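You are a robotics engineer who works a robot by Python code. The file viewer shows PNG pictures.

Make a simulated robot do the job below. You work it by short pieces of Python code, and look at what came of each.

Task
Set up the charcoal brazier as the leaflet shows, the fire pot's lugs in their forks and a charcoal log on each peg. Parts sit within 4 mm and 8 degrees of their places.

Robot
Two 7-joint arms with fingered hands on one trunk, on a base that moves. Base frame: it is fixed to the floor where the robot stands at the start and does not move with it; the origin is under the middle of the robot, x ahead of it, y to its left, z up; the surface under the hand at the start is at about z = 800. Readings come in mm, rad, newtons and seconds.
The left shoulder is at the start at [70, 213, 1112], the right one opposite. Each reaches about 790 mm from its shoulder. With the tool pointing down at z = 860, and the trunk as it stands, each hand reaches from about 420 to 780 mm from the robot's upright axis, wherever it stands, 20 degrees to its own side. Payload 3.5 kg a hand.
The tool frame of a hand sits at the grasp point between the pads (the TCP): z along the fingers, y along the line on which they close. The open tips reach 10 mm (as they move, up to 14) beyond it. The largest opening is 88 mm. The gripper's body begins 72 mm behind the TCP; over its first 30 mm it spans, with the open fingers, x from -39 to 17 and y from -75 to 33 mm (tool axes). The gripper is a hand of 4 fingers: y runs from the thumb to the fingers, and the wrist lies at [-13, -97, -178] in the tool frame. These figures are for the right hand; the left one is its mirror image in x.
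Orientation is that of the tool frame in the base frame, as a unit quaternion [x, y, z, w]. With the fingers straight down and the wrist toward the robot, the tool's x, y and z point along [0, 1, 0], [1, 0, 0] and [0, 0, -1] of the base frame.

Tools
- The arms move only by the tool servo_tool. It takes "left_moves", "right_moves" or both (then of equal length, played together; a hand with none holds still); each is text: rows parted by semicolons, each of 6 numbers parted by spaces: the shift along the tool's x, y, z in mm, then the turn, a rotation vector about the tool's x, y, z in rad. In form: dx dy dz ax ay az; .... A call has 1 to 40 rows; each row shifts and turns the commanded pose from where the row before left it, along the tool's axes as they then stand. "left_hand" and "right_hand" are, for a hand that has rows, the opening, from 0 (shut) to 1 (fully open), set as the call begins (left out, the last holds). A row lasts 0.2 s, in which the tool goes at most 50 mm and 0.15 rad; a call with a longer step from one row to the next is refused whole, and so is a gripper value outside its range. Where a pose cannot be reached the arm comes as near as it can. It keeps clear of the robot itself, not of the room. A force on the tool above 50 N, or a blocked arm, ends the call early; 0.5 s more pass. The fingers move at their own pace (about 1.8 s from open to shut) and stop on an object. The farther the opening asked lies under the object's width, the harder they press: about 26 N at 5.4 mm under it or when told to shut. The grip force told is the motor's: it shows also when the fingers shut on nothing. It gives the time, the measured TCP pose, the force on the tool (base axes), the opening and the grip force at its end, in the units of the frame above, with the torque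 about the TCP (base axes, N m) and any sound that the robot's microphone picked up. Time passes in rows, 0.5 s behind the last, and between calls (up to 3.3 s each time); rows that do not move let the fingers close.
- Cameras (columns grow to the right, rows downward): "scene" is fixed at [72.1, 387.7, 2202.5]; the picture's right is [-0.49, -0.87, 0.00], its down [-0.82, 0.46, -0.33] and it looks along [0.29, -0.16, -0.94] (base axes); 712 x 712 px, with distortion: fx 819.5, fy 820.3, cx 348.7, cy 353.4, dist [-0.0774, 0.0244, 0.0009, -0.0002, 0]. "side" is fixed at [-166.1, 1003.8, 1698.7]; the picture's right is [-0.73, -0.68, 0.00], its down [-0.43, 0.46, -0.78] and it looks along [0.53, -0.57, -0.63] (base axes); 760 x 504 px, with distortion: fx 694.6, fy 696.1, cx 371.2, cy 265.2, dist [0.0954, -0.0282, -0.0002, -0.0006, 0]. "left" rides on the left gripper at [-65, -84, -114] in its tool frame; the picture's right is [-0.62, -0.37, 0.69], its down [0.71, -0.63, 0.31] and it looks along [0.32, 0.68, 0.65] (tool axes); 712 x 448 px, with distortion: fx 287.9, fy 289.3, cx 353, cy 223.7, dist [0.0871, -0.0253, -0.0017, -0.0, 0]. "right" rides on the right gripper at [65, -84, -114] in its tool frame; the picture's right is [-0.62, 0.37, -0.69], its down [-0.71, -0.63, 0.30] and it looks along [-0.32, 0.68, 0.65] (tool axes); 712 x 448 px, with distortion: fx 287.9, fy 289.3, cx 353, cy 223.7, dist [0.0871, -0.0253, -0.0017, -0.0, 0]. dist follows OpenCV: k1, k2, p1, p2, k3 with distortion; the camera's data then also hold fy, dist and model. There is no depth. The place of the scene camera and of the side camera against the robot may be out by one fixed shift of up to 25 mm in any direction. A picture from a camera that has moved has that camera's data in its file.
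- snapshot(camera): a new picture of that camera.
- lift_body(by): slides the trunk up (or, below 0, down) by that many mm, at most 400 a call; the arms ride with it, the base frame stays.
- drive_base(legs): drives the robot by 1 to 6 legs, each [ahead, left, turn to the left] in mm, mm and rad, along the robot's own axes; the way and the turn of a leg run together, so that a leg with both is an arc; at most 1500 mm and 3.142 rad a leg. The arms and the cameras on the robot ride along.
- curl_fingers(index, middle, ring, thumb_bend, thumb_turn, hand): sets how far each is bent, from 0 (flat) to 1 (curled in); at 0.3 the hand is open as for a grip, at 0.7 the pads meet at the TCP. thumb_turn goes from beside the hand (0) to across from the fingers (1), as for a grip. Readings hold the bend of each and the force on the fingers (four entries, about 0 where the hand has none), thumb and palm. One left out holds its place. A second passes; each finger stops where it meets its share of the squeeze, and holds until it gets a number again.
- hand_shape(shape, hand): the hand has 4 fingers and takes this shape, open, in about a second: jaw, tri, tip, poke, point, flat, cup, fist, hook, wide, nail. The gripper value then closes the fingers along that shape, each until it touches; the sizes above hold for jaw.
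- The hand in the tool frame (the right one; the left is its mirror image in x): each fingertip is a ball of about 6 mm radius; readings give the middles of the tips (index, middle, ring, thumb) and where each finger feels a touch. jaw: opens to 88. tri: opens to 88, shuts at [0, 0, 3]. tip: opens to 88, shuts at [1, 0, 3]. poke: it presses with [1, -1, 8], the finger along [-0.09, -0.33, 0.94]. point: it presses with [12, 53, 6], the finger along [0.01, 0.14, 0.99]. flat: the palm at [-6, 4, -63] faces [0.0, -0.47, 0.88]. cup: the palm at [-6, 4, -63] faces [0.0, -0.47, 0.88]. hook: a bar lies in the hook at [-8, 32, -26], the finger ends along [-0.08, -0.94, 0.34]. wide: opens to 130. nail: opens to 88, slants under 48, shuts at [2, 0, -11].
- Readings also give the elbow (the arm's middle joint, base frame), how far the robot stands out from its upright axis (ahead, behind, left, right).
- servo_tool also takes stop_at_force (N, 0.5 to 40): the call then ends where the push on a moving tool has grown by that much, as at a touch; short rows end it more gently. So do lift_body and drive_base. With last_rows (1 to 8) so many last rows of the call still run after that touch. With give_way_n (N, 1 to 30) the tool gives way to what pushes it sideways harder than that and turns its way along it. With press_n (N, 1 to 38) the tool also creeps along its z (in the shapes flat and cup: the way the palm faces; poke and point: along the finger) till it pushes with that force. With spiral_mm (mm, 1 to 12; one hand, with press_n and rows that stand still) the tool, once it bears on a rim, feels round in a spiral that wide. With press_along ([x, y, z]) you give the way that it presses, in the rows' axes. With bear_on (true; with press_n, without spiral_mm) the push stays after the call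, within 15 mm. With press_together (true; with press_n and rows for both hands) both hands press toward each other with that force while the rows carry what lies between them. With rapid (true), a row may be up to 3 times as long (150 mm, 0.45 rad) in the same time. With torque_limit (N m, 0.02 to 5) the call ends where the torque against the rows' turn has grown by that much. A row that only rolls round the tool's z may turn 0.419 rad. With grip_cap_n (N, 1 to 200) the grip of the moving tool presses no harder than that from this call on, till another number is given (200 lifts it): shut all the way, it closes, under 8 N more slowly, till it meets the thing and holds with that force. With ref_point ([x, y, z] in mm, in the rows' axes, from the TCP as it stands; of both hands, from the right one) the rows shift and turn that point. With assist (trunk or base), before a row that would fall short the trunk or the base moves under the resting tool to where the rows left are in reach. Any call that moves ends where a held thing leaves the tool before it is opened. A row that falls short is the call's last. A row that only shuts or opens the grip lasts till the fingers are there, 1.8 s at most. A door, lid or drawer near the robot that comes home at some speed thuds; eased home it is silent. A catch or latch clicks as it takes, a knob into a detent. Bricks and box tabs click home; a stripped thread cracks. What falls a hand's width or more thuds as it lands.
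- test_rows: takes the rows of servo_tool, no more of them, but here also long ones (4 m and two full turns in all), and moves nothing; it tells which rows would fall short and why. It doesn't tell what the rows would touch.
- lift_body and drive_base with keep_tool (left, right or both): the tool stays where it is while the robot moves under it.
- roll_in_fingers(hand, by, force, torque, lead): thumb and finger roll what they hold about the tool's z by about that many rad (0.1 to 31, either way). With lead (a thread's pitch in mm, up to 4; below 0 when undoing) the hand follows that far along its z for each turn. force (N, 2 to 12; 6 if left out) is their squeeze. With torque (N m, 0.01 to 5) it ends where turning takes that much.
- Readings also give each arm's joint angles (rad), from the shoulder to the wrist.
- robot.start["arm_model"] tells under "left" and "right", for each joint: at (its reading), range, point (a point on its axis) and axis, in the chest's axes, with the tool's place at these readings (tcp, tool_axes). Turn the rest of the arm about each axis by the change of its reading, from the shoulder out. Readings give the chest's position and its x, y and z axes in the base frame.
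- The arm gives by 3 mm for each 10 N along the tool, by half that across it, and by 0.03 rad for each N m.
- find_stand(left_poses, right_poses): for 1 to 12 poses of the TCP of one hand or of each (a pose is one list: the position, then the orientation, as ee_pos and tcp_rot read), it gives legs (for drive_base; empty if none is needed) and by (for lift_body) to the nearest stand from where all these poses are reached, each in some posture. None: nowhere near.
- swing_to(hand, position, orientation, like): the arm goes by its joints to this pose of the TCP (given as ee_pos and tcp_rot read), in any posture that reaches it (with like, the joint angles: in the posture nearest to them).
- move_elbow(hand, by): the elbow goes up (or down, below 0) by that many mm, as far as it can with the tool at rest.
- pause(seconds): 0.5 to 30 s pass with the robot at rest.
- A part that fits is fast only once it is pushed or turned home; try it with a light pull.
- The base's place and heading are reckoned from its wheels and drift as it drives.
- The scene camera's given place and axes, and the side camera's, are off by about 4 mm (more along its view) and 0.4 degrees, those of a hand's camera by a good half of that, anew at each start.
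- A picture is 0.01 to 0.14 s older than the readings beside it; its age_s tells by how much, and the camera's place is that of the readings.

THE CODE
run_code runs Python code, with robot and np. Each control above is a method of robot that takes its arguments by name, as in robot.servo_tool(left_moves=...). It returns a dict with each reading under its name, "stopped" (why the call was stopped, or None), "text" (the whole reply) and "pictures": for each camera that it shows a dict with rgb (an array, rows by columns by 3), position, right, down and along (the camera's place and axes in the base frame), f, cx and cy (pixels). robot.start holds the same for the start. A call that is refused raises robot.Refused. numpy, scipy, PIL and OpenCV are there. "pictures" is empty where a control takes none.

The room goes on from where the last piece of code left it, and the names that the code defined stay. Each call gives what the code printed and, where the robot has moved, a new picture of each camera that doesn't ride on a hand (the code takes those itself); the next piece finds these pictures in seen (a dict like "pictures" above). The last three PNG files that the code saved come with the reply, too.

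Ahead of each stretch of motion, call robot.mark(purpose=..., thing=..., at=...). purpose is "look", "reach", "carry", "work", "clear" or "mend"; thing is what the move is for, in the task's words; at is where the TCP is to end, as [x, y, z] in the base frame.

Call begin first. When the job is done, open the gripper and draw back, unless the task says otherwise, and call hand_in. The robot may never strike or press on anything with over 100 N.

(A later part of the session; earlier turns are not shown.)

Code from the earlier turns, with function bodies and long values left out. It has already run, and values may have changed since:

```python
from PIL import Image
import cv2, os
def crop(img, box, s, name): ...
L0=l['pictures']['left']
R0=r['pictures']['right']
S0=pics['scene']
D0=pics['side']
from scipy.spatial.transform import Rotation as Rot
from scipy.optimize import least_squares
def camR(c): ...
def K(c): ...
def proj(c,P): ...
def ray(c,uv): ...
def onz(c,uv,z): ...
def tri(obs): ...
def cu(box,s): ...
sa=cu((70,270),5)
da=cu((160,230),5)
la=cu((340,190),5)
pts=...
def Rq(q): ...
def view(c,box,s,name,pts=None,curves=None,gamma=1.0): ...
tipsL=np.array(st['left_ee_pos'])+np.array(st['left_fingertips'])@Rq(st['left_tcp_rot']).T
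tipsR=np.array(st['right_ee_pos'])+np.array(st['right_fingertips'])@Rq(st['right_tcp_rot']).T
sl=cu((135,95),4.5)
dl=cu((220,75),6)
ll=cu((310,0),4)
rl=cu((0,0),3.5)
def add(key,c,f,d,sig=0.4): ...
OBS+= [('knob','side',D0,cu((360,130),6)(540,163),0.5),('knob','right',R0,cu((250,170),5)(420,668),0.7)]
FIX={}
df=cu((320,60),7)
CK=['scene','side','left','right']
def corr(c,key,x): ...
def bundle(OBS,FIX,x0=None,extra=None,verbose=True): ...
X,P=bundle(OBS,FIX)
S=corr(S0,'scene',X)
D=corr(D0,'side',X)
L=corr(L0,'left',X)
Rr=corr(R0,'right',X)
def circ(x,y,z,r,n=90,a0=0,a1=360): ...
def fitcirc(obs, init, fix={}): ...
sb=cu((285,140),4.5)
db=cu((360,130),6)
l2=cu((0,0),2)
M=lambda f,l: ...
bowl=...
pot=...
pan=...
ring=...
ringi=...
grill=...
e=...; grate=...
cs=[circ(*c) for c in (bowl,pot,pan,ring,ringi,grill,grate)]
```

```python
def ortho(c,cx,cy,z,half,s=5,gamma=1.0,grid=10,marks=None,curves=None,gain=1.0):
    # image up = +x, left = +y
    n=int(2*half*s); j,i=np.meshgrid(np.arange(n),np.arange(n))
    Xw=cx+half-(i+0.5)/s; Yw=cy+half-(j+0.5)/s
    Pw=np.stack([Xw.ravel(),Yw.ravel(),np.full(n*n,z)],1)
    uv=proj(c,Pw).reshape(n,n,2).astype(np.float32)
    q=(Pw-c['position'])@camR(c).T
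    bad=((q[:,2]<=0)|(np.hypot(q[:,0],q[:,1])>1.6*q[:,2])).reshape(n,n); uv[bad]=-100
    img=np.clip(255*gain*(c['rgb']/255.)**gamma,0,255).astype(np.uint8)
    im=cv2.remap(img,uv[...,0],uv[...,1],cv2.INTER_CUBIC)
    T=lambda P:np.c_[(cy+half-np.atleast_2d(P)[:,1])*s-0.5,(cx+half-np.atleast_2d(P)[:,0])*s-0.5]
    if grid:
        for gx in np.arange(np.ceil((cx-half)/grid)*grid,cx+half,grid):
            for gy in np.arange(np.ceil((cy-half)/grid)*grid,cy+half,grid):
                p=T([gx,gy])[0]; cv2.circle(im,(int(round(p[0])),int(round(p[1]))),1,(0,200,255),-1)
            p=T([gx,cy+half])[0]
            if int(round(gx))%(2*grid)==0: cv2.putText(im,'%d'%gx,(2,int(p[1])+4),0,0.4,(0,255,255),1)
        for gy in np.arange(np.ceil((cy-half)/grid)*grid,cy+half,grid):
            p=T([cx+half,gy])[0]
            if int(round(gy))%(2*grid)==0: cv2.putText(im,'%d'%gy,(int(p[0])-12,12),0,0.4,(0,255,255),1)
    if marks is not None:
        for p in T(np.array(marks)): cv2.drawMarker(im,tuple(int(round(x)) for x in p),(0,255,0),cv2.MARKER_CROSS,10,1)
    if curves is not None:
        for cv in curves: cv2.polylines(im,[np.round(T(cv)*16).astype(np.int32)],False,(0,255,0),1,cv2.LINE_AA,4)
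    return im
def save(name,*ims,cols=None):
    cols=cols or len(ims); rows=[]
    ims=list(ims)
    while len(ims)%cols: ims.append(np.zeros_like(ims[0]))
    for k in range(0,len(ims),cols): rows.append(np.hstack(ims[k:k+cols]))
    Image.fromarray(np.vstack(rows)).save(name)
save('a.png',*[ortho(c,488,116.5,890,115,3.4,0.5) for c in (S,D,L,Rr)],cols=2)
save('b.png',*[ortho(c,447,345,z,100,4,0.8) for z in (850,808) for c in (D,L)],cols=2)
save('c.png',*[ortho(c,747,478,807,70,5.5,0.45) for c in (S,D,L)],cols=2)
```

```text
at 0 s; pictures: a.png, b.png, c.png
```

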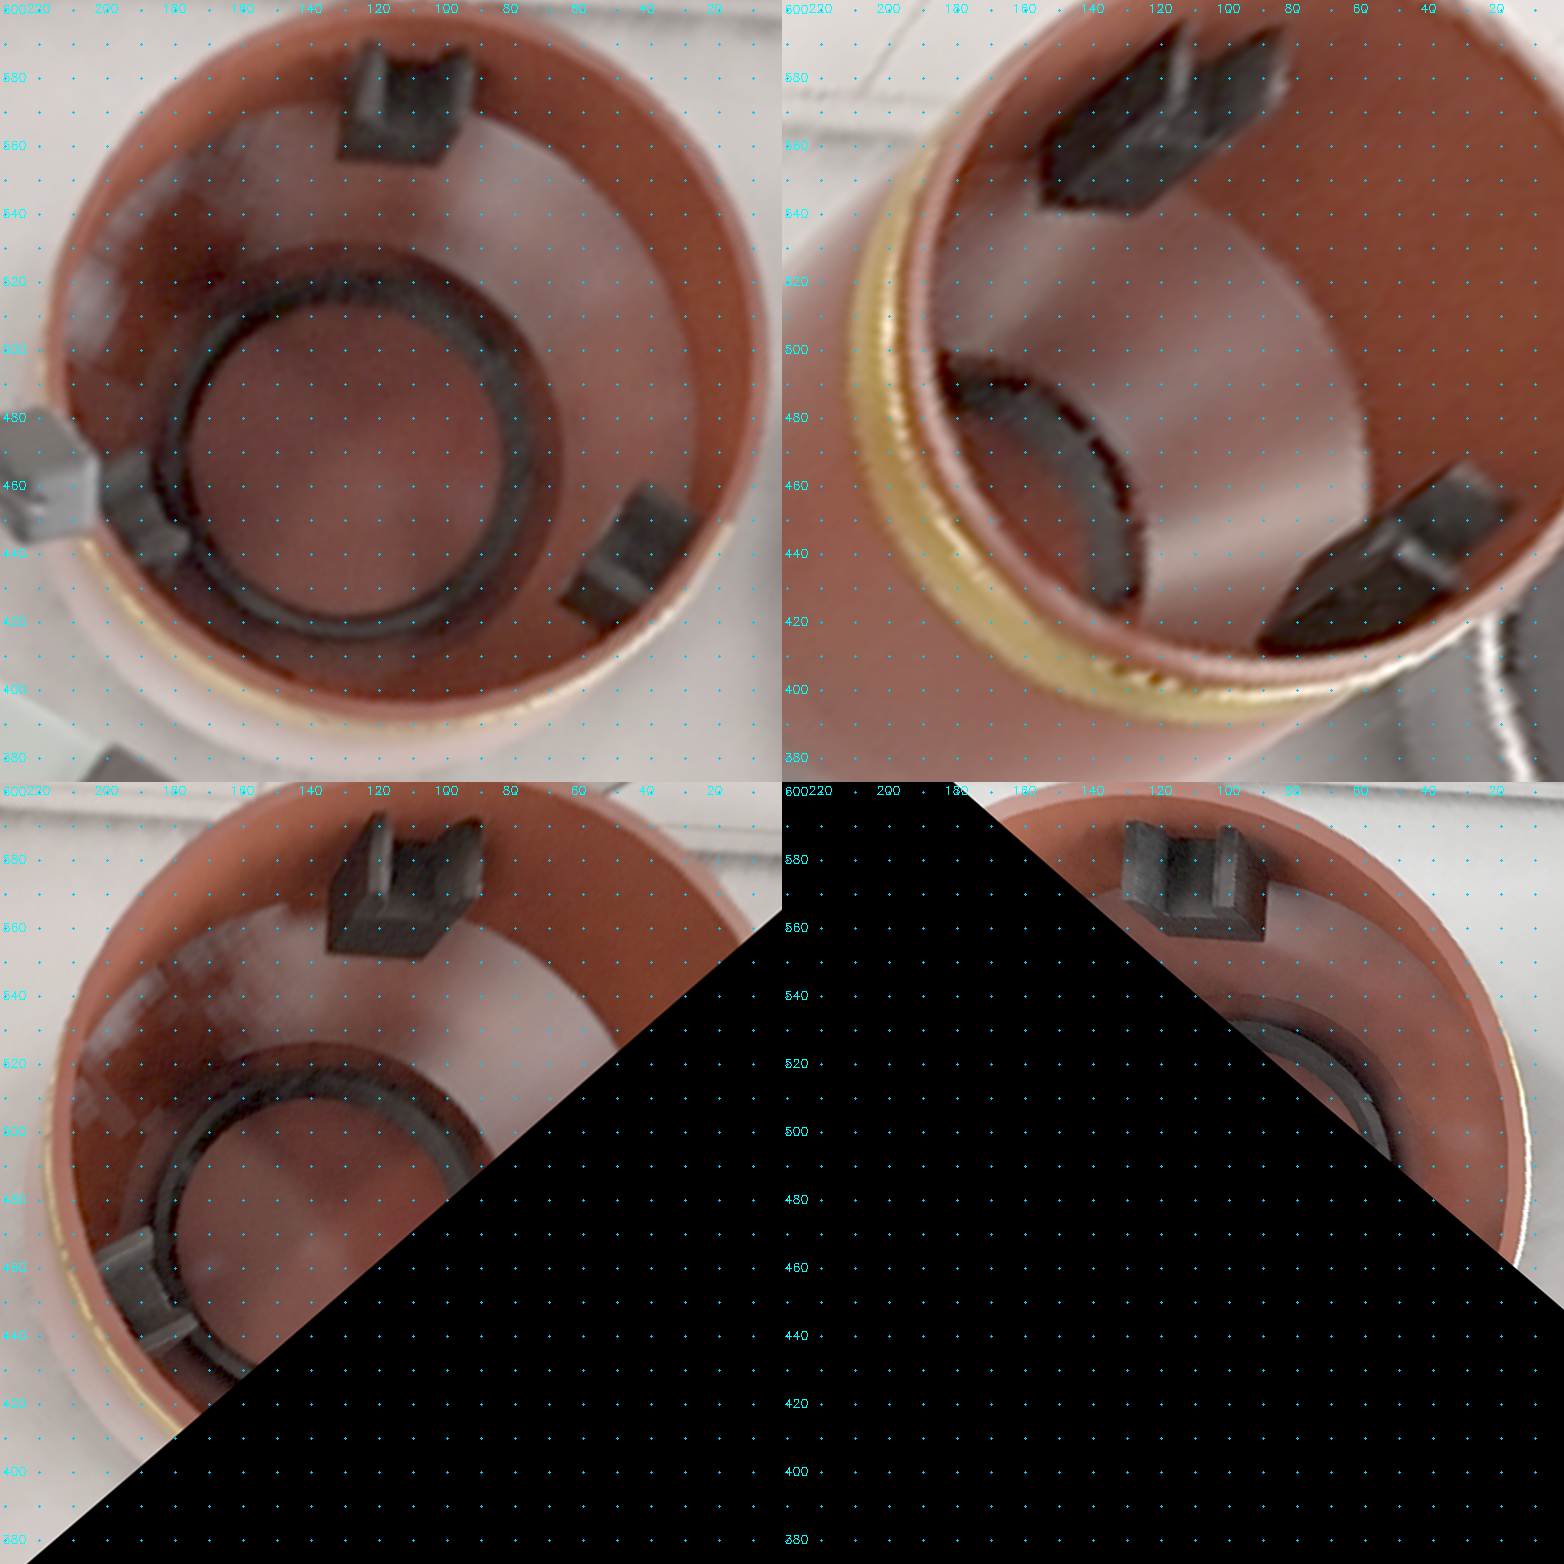

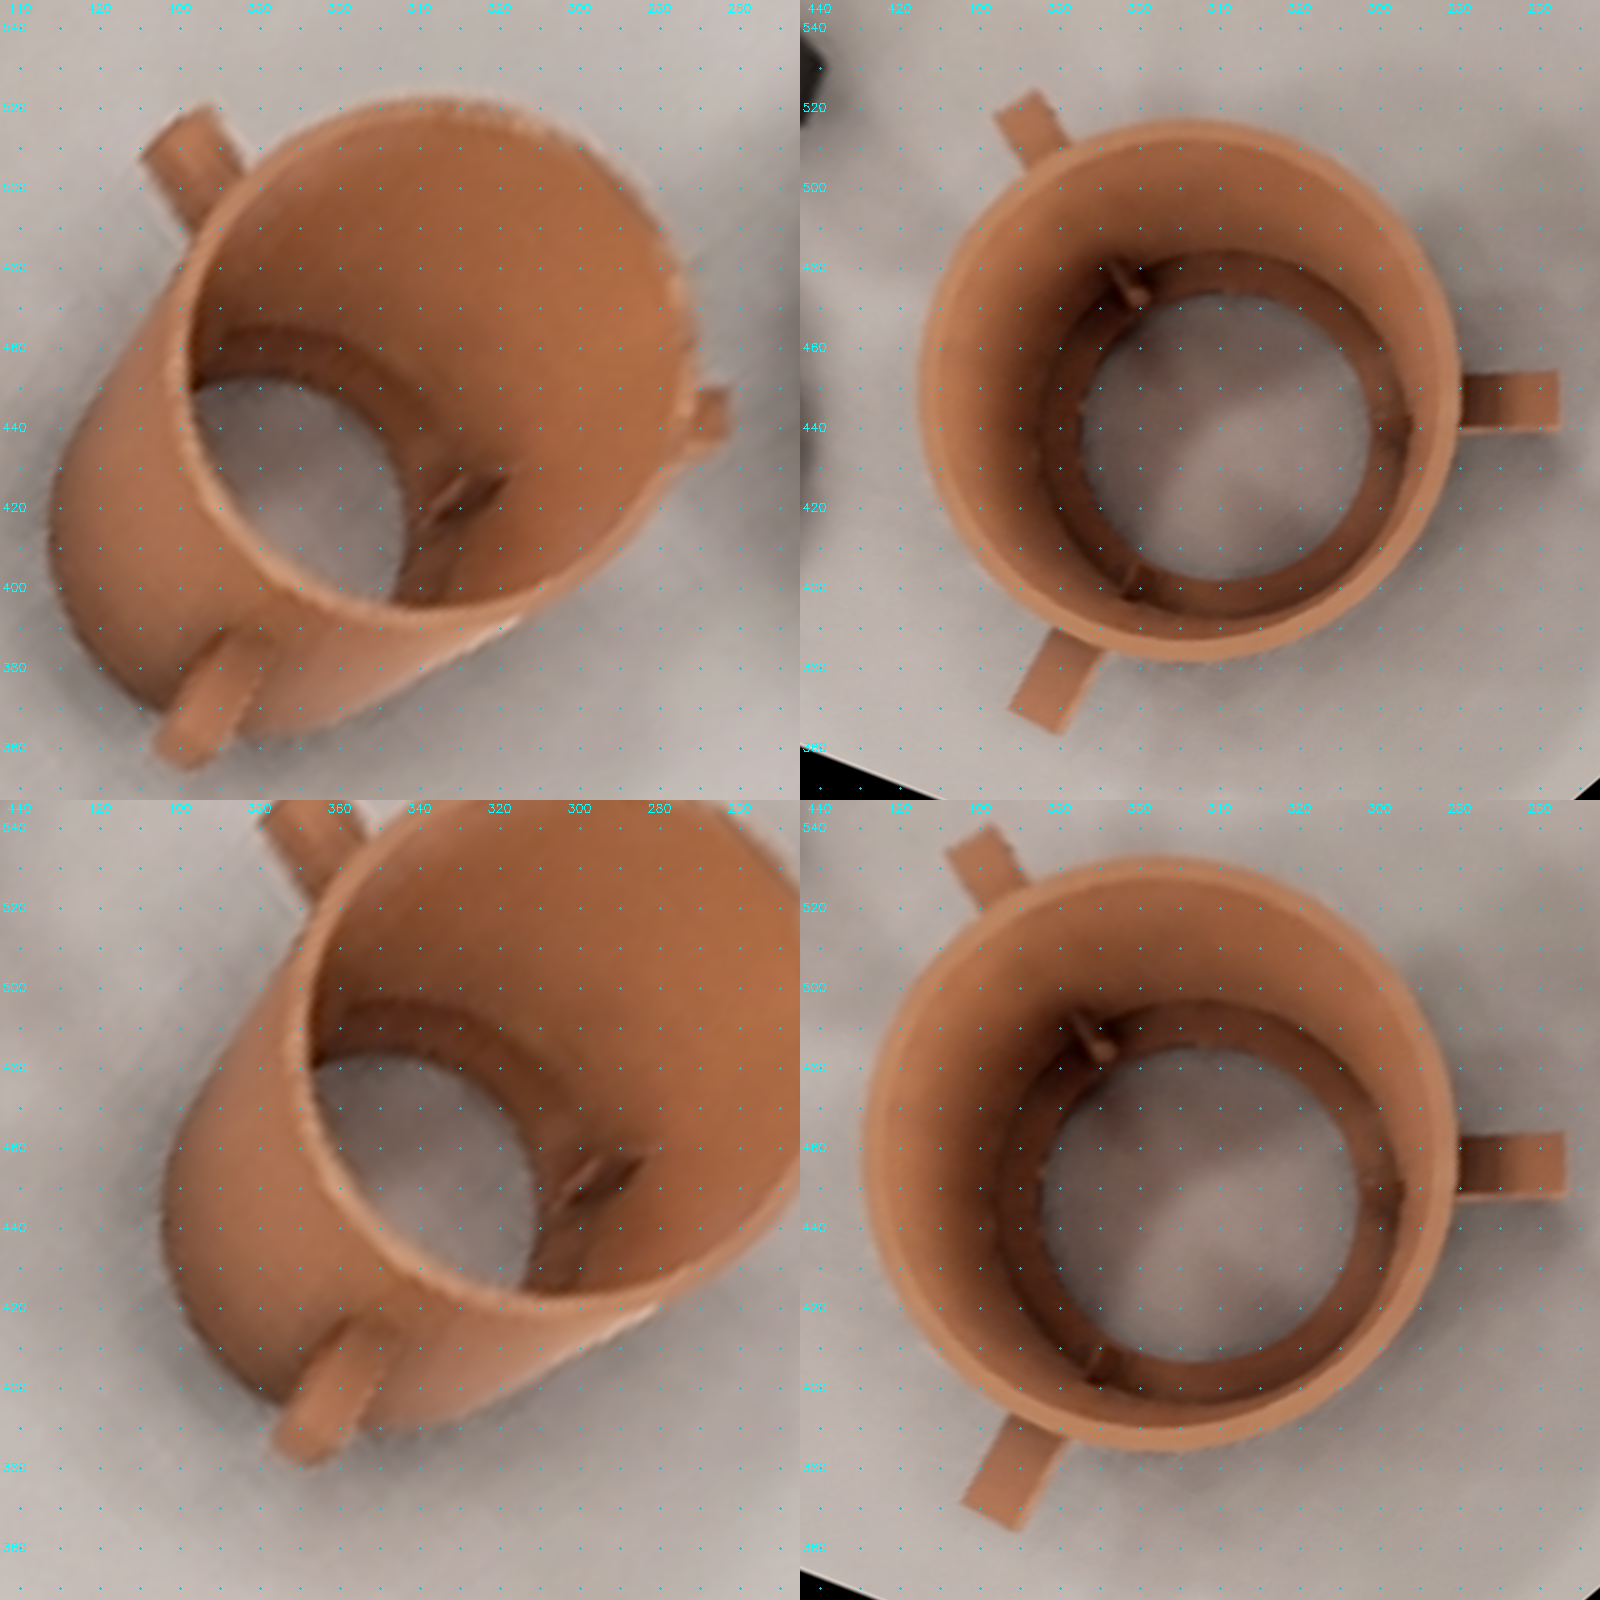

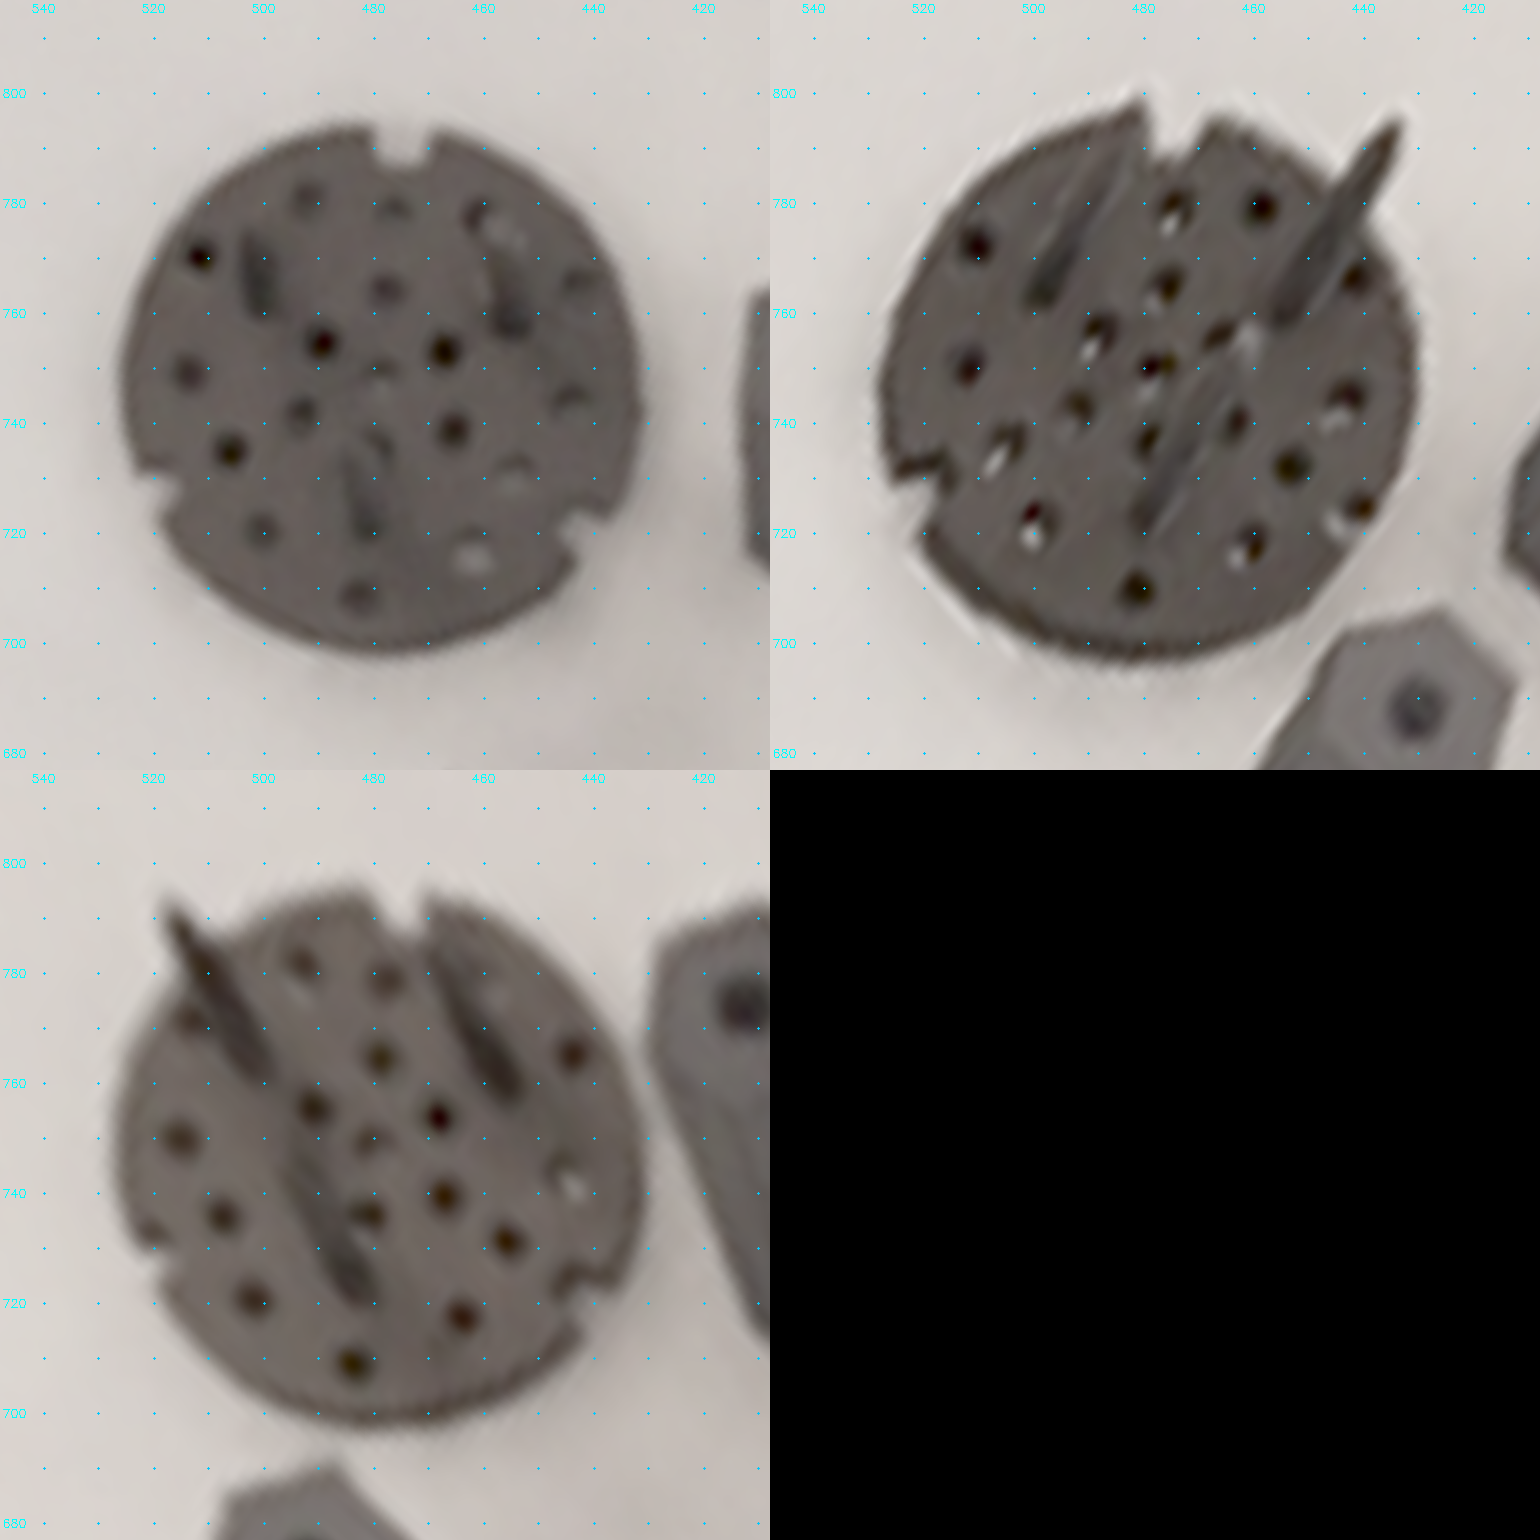

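```python
AM=robot.start['arm_model']
def Ryaw(psi,pitch=0,roll=0):
    p=np.radians(psi); R=np.array([[-np.sin(p),np.cos(p),0],[np.cos(p),np.sin(p),0],[0,0,-1.]]).T
    return R@Rot.from_rotvec([np.radians(pitch),0,0]).as_matrix()@Rot.from_rotvec([0,np.radians(roll),0]).as_matrix()
def rodr(a,t):
    Kx=np.array([[0,-a[2],a[1]],[a[2],0,-a[0]],[-a[1],a[0],0]]); return np.eye(3)+np.sin(t)*Kx+(1-np.cos(t))*Kx@Kx
MOD={h:dict(at=np.array(m['at']),pt=np.array(m['point']),ax=np.array(m['axis'])/np.linalg.norm(m['axis'],axis=1,keepdims=True),rng=np.array(m['range']),tcp=np.array(m['tcp']),R=np.array(m['tool_axes']).T) for h,m in AM.items()}
def fk(h,q):
    m=MOD[h]; R=np.eye(3); t=np.zeros(3); P=[];A=[]
    for i in range(7):
        P.append(R@m['pt'][i]+t); A.append(R@m['ax'][i])
        Ri=rodr(m['ax'][i],q[i]-m['at'][i]); t=t+R@(m['pt'][i]-Ri@m['pt'][i]); R=R@Ri
    return R@m['tcp']+t,R@m['R'],np.array(P),np.array(A)
def ik(h,p,R,q0,it=80,center=0.0):
    m=MOD[h]; q=np.array(q0,float); lo,hi=m['rng'].T; mid=(lo+hi)/2
    for k in range(it):
        pp,RR,Pj,A=fk(h,q)
        e=np.r_[(p-pp)/200,Rot.from_matrix(R@RR.T).as_rotvec()]
        J=np.vstack([np.cross(A,pp-Pj).T/200,A.T])
        mg=np.minimum(q-lo,hi-q)
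        g=np.where(mg<0.5,(0.5-mg)*np.sign(mid-q),0)*center*(k<it-15)
        Wt=np.ones(7)
        for _ in range(3):
            Jw=J*Wt; Ji=Jw.T@np.linalg.inv(Jw@Jw.T+1e-3*np.eye(6))
            dq=Wt*(Ji@e+(np.eye(7)-Ji@Jw)@g)
            blk=((q<=lo+1e-6)&(dq<0))|((q>=hi-1e-6)&(dq>0))
            if not blk.any(): break
            Wt[blk]=0
        n=np.abs(dq).max(); 
        if n>0.3: dq*=0.3/n
        q=np.clip(q+dq,lo,hi)
        if center==0 and np.linalg.norm(e)<1e-3: break
    pp,RR,Pj,A=fk(h,q)
    return q,np.linalg.norm(p-pp)+200*Rot.from_matrix(R@RR.T).magnitude(),np.minimum(q-lo,hi-q).min(),Pj
def ikw(h,p,R,base,q0=None,center=0.3,it=60):
    bx,by,hd,cz=base; Rb=Rot.from_euler('z',np.radians(hd)).as_matrix()
    return ik(h,Rb.T@(np.array(p,float)-[bx,by,cz]),Rb.T@R,MOD[h]['at'] if q0 is None else q0,it=it,center=center)
def pol(c,r,a,z): return np.array([c[0]+r*np.cos(np.radians(a)),c[1]+r*np.sin(np.radians(a)),z])
B=(488,116.5); PT=(447.4,345.2)
tasks=[('pan','left',[448,520,822],0),('pan in','left',[488,116,840],-30),
('potL','left',pol(PT,63,121.5,848),-58.5),('potR','right',pol(PT,63,301.5,848),121.5),
('potR hi','right',pol(PT,63,301.5,990),121.5),
('potL2','left',pol(B,63,84.5,897),-95.5),('potR2','right',pol(B,63,264.5,897),84.5),
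('grate','left',[722,481,828],-5),('grate in','left',[462,119,878],-5),('log1','left',[725,396,853],0)]
for base in [(0,0,0,1111),(50,230,0,1111),(50,200,0,1111),(40,200,10,1111),(50,230,0,1200)]:
    print(base)
    for n,h,p,psi in tasks:
        q,e,mg,Pj=ikw(h,p,Ryaw(psi),base); print('  ',n,round(e,1),round(mg,2),q,Pj[3].round(0))
# table edge
print(onz(D,[da(1350,630),da(920,975)],803), onz(S,[sa(1140,1105),sa(740,1290),sb(1395,950)],803))
```

```text
(0, 0, 0, 1111)
   pan 0.0 0.6 [ 2.12  0.54 -0.82  1.58 -0.87  0.08 -0.55] [283. 383. 110.]
   pan in 0.0 0.48 [ 2.3   0.09  0.14  2.04 -0.16  0.29 -0.54] [305. 234. 176.]
   potL 0.0 0.5 [ 2.28  0.57 -0.68  1.67 -0.97 -0.48 -1.39] [263. 386. 140.]
   potR 116.2 0.0 [ 1.67 -0.4   1.    0.76  0.39 -1.   -1.86] [329. -76.  13.]
   potR hi 88.4 0.0 [ 1.97 -0.4   1.04  0.76  0.28 -1.15 -1.63] [314. -75.  88.]
   potL2 0.0 0.5 [ 2.2   0.17 -0.22  1.48 -0.97 -0.71 -1.28] [318. 267. 149.]
   potR2 0.0 0.51 [ 2.12  0.11  0.7   1.59  0.04 -0.42 -1.25] [ 331. -228.  135.]
   grate 53.5 0.31 [ 1.53  0.56  0.46  0.34  0.01 -0.69 -0.76] [323. 358. -35.]
   grate in 0.0 0.3 [2.43 0.09 0.42 2.22 0.4  0.38 0.09] [278. 228. 208.]
   log1 11.4 0.36 [ 1.63  0.39  0.26  0.4   0.01 -0.63 -0.47] [344. 318. -12.]
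(50, 230, 0, 1111)
   pan 0.0 0.15 [ 2.26  0.08 -0.5   2.37 -0.64  0.63 -0.52] [308. 251. 169.]
   pan in 0.0 0.33 [ 1.85 -0.07  1.16  1.75  0.92  0.42 -0.3 ] [351. 165.  69.]
   potL 0.0 0.15 [ 2.36  0.08 -0.36  2.36 -0.83  0.13 -1.37] [293. 246. 190.]
   potR 0.0 0.43 [ 1.95  0.03  0.73  1.46  0.07 -0.76 -1.81] [ 349. -203.   92.]
   potR hi 0.0 0.49 [ 2.25  0.08  0.79  1.49 -0.02 -0.99 -1.57] [ 310. -218.  170.]
   potL2 0.0 0.41 [ 2.23  0.01  0.5   1.68 -0.27 -0.46 -1.24] [316. 201. 161.]
   potR2 0.0 0.55 [ 2.38  0.73  0.39  1.96  0.17 -0.54 -1.74] [ 243. -402.  147.]
   grate 0.0 0.43 [ 1.93  0.02 -0.25  1.15 -0.3  -0.12  0.02] [353. 227.  78.]
   grate in 0.0 0.07 [ 2.14 -0.33  1.12  1.78  1.12  0.18  0.46] [302.  91. 135.]
   log1 0.0 0.37 [ 2.01 -0.03  0.1   1.2   0.1  -0.16 -0.01] [346. 201. 101.]
(50, 200, 0, 1111)
   pan 0.0 0.2 [ 2.2   0.08 -0.66  2.32 -0.82  0.58 -0.6 ] [317. 254. 154.]
   pan in 0.0 0.39 [ 1.93 -0.02  1.06  1.86  0.82  0.42 -0.27] [348. 182.  91.]
   potL 0.0 0.18 [ 2.32  0.08 -0.51  2.33 -0.95  0.06 -1.43] [298. 250. 183.]
   potR 0.0 0.37 [ 1.91 -0.03  0.81  1.38  0.14 -0.77 -1.81] [ 351. -184.   80.]
   potR hi 0.0 0.42 [ 2.2   0.02  0.87  1.41  0.05 -0.99 -1.57] [ 316. -198.  160.]
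   potL2 0.0 0.43 [ 2.27  0.03  0.39  1.73 -0.37 -0.46 -1.25] [310. 209. 170.]
   potR2 0.0 0.53 [ 2.35  0.67  0.44  1.98  0.14 -0.49 -1.67] [ 256. -386.  149.]
   grate 0.0 0.45 [ 1.9   0.04 -0.37  1.1  -0.42 -0.12  0.06] [354. 236.  70.]
   grate in 0.0 0.15 [ 2.16 -0.26  1.1   1.9   1.1   0.22  0.48] [307. 113. 144.]
   log1 0.0 0.39 [ 2.02 -0.01 -0.01  1.21 -0.01 -0.16  0.02] [346. 208. 102.]
(40, 200, 10, 1111)
   pan 0.0 0.34 [ 2.29  0.09 -0.27  2.18 -0.42  0.47 -0.45] [306. 246. 172.]
   pan in 0.0 0.27 [ 1.77 -0.13  1.24  1.64  0.88  0.39 -0.54] [352. 147.  48.]
   potL 0.0 0.35 [ 2.34  0.08 -0.17  2.16 -0.7  -0.02 -1.29] [298. 241. 185.]
   potR 0.0 0.53 [ 2.02  0.13  0.59  1.55 -0.07 -0.68 -1.69] [ 343. -235.  107.]
   potR hi 0.0 0.61 [ 2.29  0.21  0.72  1.58 -0.   -0.91 -1.54] [ 301. -257.  177.]
   potL2 0.0 0.32 [ 2.13 -0.08  0.61  1.49 -0.21 -0.62 -1.32] [328. 173. 136.]
   potR2 0.0 0.44 [ 2.49  0.98  0.38  2.08  0.39 -0.45 -1.78] [ 193. -453.  122.]
   grate 0.0 0.33 [ 1.69 -0.08 -0.3   0.63 -0.41 -0.36  0.16] [363. 199.  10.]
   grate in 0.0 0.04 [ 2.06 -0.36  1.19  1.69  1.12  0.24  0.24] [307.  83. 117.]
   log1 0.0 0.21 [ 1.83 -0.19  0.06  0.8   0.03 -0.38  0.  ] [354. 155.  47.]
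(50, 230, 0, 1200)
   pan 0.0 0.34 [ 1.91  0.09 -0.44  2.17 -0.69  0.82 -0.48] [352. 251.  73.]
   pan in 0.0 0.35 [ 1.53 -0.05  1.15  1.61  0.83  0.63 -0.55] [360. 171. -22.]
   potL 0.0 0.32 [ 2.    0.08 -0.34  2.19 -0.93  0.3  -1.44] [345. 246.  98.]
   potR 0.0 0.38 [ 1.72 -0.02  0.7   1.32  0.11 -0.69 -1.95] [ 362. -190.   24.]
   potR hi 0.0 0.45 [ 2.08  0.05  0.75  1.5   0.03 -0.83 -1.72] [ 336. -209.  126.]
   potL2 0.0 0.4 [ 1.98  0.    0.51  1.6  -0.19 -0.35 -1.39] [347. 199.  96.]
   potR2 0.0 0.63 [ 2.11  0.67  0.35  1.88  0.02 -0.41 -1.83] [ 284. -390.  100.]
   grate 0.0 0.43 [ 1.67  0.03 -0.28  0.94 -0.3  -0.05  0.07] [363. 228.   1.]
   grate in 0.0 0.05 [ 1.78 -0.35  1.06  1.65  1.2   0.45  0.37] [332.  87.  44.]
   log1 0.0 0.36 [ 1.77 -0.05  0.07  1.04  0.08 -0.08  0.01] [362. 197.  31.]
[[334.81 310.98 803.  ]
 [341.58 516.66 803.  ]] [[ 333.63  326.74  803.  ]
 [ 342.89  472.76  803.  ]
 [ 297.99 -258.8   803.  ]]
at 0 s; pictures: none, as the robot has not moved
```

```python
RG=(464.8,-168.2)
tasks=[('pan','left',[448,520,822],15),('pan in','left',[488,116,840],-35),
('potL','left',pol(PT,63,121.5,848),-58.5),('potR','right',pol(PT,63,301.5,848),121.5),
('potR hi','right',pol(PT,63,301.5,990),121.5),
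('potL2','left',pol(B,63,84.5,897),-95.5),('potR2','right',pol(B,63,264.5,897),84.5),
('grate','left',[722,481,828],-5),('grate in','left',[462,119,878],-5),('log1','left',[725,396,853],0),('log in','left',[499,93,905],24.5),
('ringL','left',pol(RG,127,80,825),-100),('ringR','right',pol(RG,127,260,825),80),('ringL2','left',pol(B,127,90,940),-90),('ringR2','right',pol(B,127,270,940),90),
('grill','right',[697,-211,820],-10),('grill in','right',[488,116,970],25)]
for base in [(45,140,0,1111),(45,170,0,1111),(45,170,0,1160),(45,200,0,1111),(60,150,0,1140)]:
    print(base)
    out=[]
    for n,h,p,psi in tasks:
        q,e,mg,Pj=ikw(h,p,Ryaw(psi),base); out.append('%s %.0f/%.2f(e%.2f)'%(n,e,mg,q[3]))
    print('  ',' | '.join(out))
def pose(p,R): return list(map(float,p))+list(Rot.from_matrix(R).as_quat())
print(robot.find_stand(left_poses=[pose(p,Ryaw(a)) for n,h,p,a in tasks if h=='left'],right_poses=[pose(p,Ryaw(a)) for n,h,p,a in tasks if h=='right']))
```

```text
(45, 140, 0, 1111)
   pan 0/0.28(e2.24) | pan in 0/0.46(e2.02) | potL 0/0.30(e2.22) | potR 0/0.21(e1.15) | potR hi 0/0.26(e1.18) | potL2 0/0.45(e1.77) | potR2 0/0.55(e1.96) | grate 0/0.54(e0.89) | grate in 0/0.31(e2.08) | log1 0/0.41(e1.14) | log in 0/0.03(e1.69) | ringL 0/0.19(e1.21) | ringR 0/0.55(e1.50) | ringL2 0/0.47(e1.87) | ringR2 0/0.55(e1.90) | grill 0/0.91(e1.19) | grill in 0/0.36(e2.15)
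(45, 170, 0, 1111)
   pan 0/0.21(e2.30) | pan in 0/0.44(e1.94) | potL 0/0.25(e2.27) | potR 0/0.29(e1.26) | potR hi 0/0.34(e1.29) | potL2 0/0.44(e1.74) | potR2 0/0.55(e1.96) | grate 0/0.48(e0.98) | grate in 0/0.23(e1.99) | log1 0/0.40(e1.17) | log in 0/0.00(e1.52) | ringL 0/0.10(e1.07) | ringR 0/0.59(e1.38) | ringL2 0/0.47(e1.87) | ringR2 0/0.51(e1.88) | grill 0/0.95(e1.13) | grill in 0/0.31(e2.20)
(45, 170, 0, 1160)
   pan 0/0.30(e2.21) | pan in 0/0.44(e1.87) | potL 0/0.32(e2.19) | potR 0/0.26(e1.19) | potR hi 0/0.33(e1.31) | potL2 0/0.44(e1.71) | potR2 0/0.58(e1.93) | grate 0/0.49(e0.88) | grate in 0/0.21(e1.93) | log1 0/0.40(e1.09) | log in 0/0.00(e1.46) | ringL 0/0.08(e0.96) | ringR 0/0.63(e1.31) | ringL2 0/0.47(e1.86) | ringR2 0/0.64(e1.87) | grill 0/0.93(e1.04) | grill in 0/0.30(e2.21)
(45, 200, 0, 1111)
   pan 0/0.17(e2.35) | pan in 0/0.40(e1.85) | potL 0/0.20(e2.31) | potR 0/0.37(e1.36) | potR hi 0/0.42(e1.39) | potL2 0/0.42(e1.71) | potR2 0/0.55(e1.96) | grate 0/0.44(e1.06) | grate in 0/0.15(e1.88) | log1 0/0.38(e1.17) | log in 13/0.00(e1.39) | ringL 0/0.00(e0.85) | ringR 0/0.56(e1.24) | ringL2 0/0.46(e1.85) | ringR2 0/0.49(e1.85) | grill 0/0.99(e1.05) | grill in 0/0.28(e2.24)
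(60, 150, 0, 1140)
   pan 0/0.26(e2.25) | pan in 0/0.46(e2.01) | potL 0/0.27(e2.25) | potR 0/0.25(e1.23) | potR hi 0/0.30(e1.32) | potL2 0/0.46(e1.82) | potR2 0/0.50(e2.01) | grate 0/0.50(e1.00) | grate in 0/0.24(e2.07) | log1 0/0.42(e1.22) | log in 0/0.00(e1.68) | ringL 0/0.17(e1.19) | ringR 0/0.57(e1.48) | ringL2 0/0.48(e1.94) | ringR2 0/0.56(e1.96) | grill 0/0.94(e1.22) | grill in 0/0.27(e2.24)
{'stopped': None, 'text': 'legs: [[150.0, 75.0, 0.0]]\nby: 100.0', 'legs': [[150.0, 75.0, 0.0]], 'by': 100.0, 'pictures': {}}
at 0 s; pictures: scene, side
```

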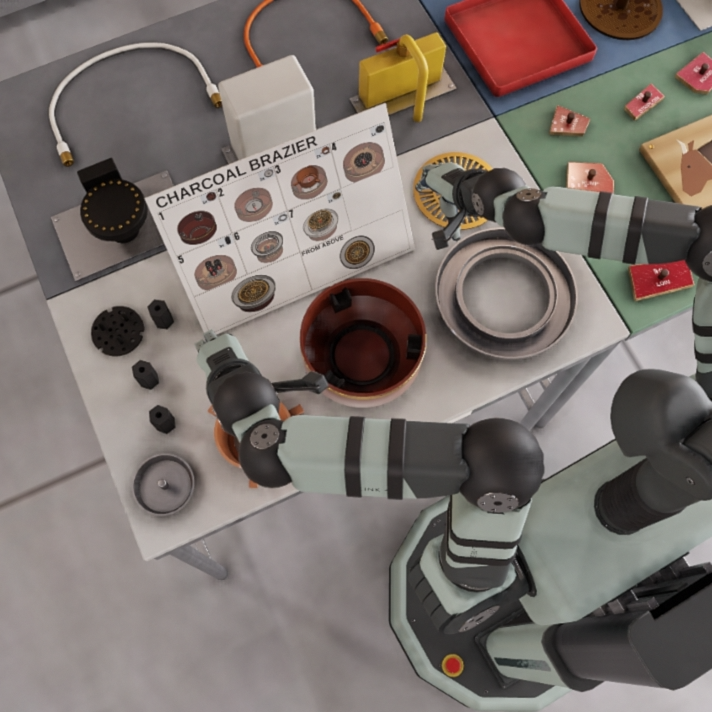

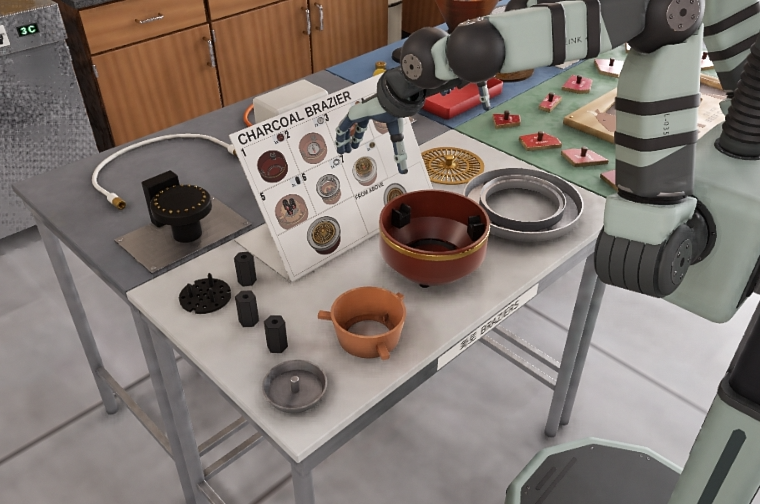

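```python
robot.mark(purpose='reach',thing='ash pan',at=[448,520,822])
ST=robot.drive_base(legs=[[48,140,0]])
print(ST['text'])
def snap(k):
    return robot.snapshot(camera=k)['pictures'][k]
L1=snap('left'); R1=snap('right'); S1=snap('scene'); D1=snap('side')
cs=[circ(*c) for c in (bowl,pot,pan,grate)]
view(corr(L1,'left',X),(250,0,712,448),3,'a.png',curves=cs,pts=[P['log1'],P['log2'],P['log3'],P['post']])
view(corr(R1,'right',X),(0,0,500,448),3,'b.png',curves=[circ(*bowl)],pts=[P[k] for k in P if k[0]=='g' or k in('hub','abv')])
```

```text
clock: 2.0
left_ee_pos: [486.5, 481.3, 1167.6]
left_tcp_rot: [0.706, 0.708, -0.001, 0.0]
left_ft_force: [0.0, -0.5, 0.3]
left_moment: [0.0, 0.0, -0.01]
left_grip_width: 87.7
left_finger_force: 0.1
left_shape: jaw
left_bend: [0.3, 0.3, 0.3, 0.3, 0.97]
left_finger forces: [0.1, 0.0, 0.0, 0.0, 0.0, 0.1]
left_fingertips: [[-4.8, 48.3, 1.8], [9.2, 50.1, 3.1], [23.6, 50.1, -0.1], [-0.1, -50.2, 0.9]]
left_joint angles: [2.923, -0.253, -0.984, 1.876, -1.004, -0.539, -0.003]
left_elbow: [195.4, 302.7, 1390.7]
right_ee_pos: [608.4, 89.5, 1078.6]
right_tcp_rot: [0.706, 0.708, -0.001, -0.001]
right_ft_force: [-0.1, 0.0, -0.1]
right_moment: [-0.02, -0.01, 0.0]
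right_grip_width: 87.6
right_finger_force: 0.1
right_shape: jaw
right_bend: [0.3, 0.3, 0.3, 0.3, 0.97]
right_finger forces: [0.0, 0.0, 0.0, 0.1, 0.0, 0.1]
right_fingertips: [[4.6, 49.8, 1.9], [-8.7, 50.0, 3.4], [-22.6, 50.0, 0.4], [-0.4, -50.1, 1.1]]
right_joint angles: [2.583, 0.082, 0.773, 1.592, 0.799, -0.351, -0.073]
right_elbow: [294.4, -71.9, 1352.2]
trunk travel left (down, up): [-675.0, 165.0]
robot x, y, heading: [50.9, 140.0, 0.001]
stands out: [623.0, 265.0, 388.0, 282.0]
chest position: [51.8, 142.6, 1111.0]
chest axes: [[1.0, 0.0012, -0.0028], [-0.0012, 1.0, -0.0008], [0.0028, 0.0008, 1.0]]
at 2 s; pictures: scene, side, a.png, b.png
```

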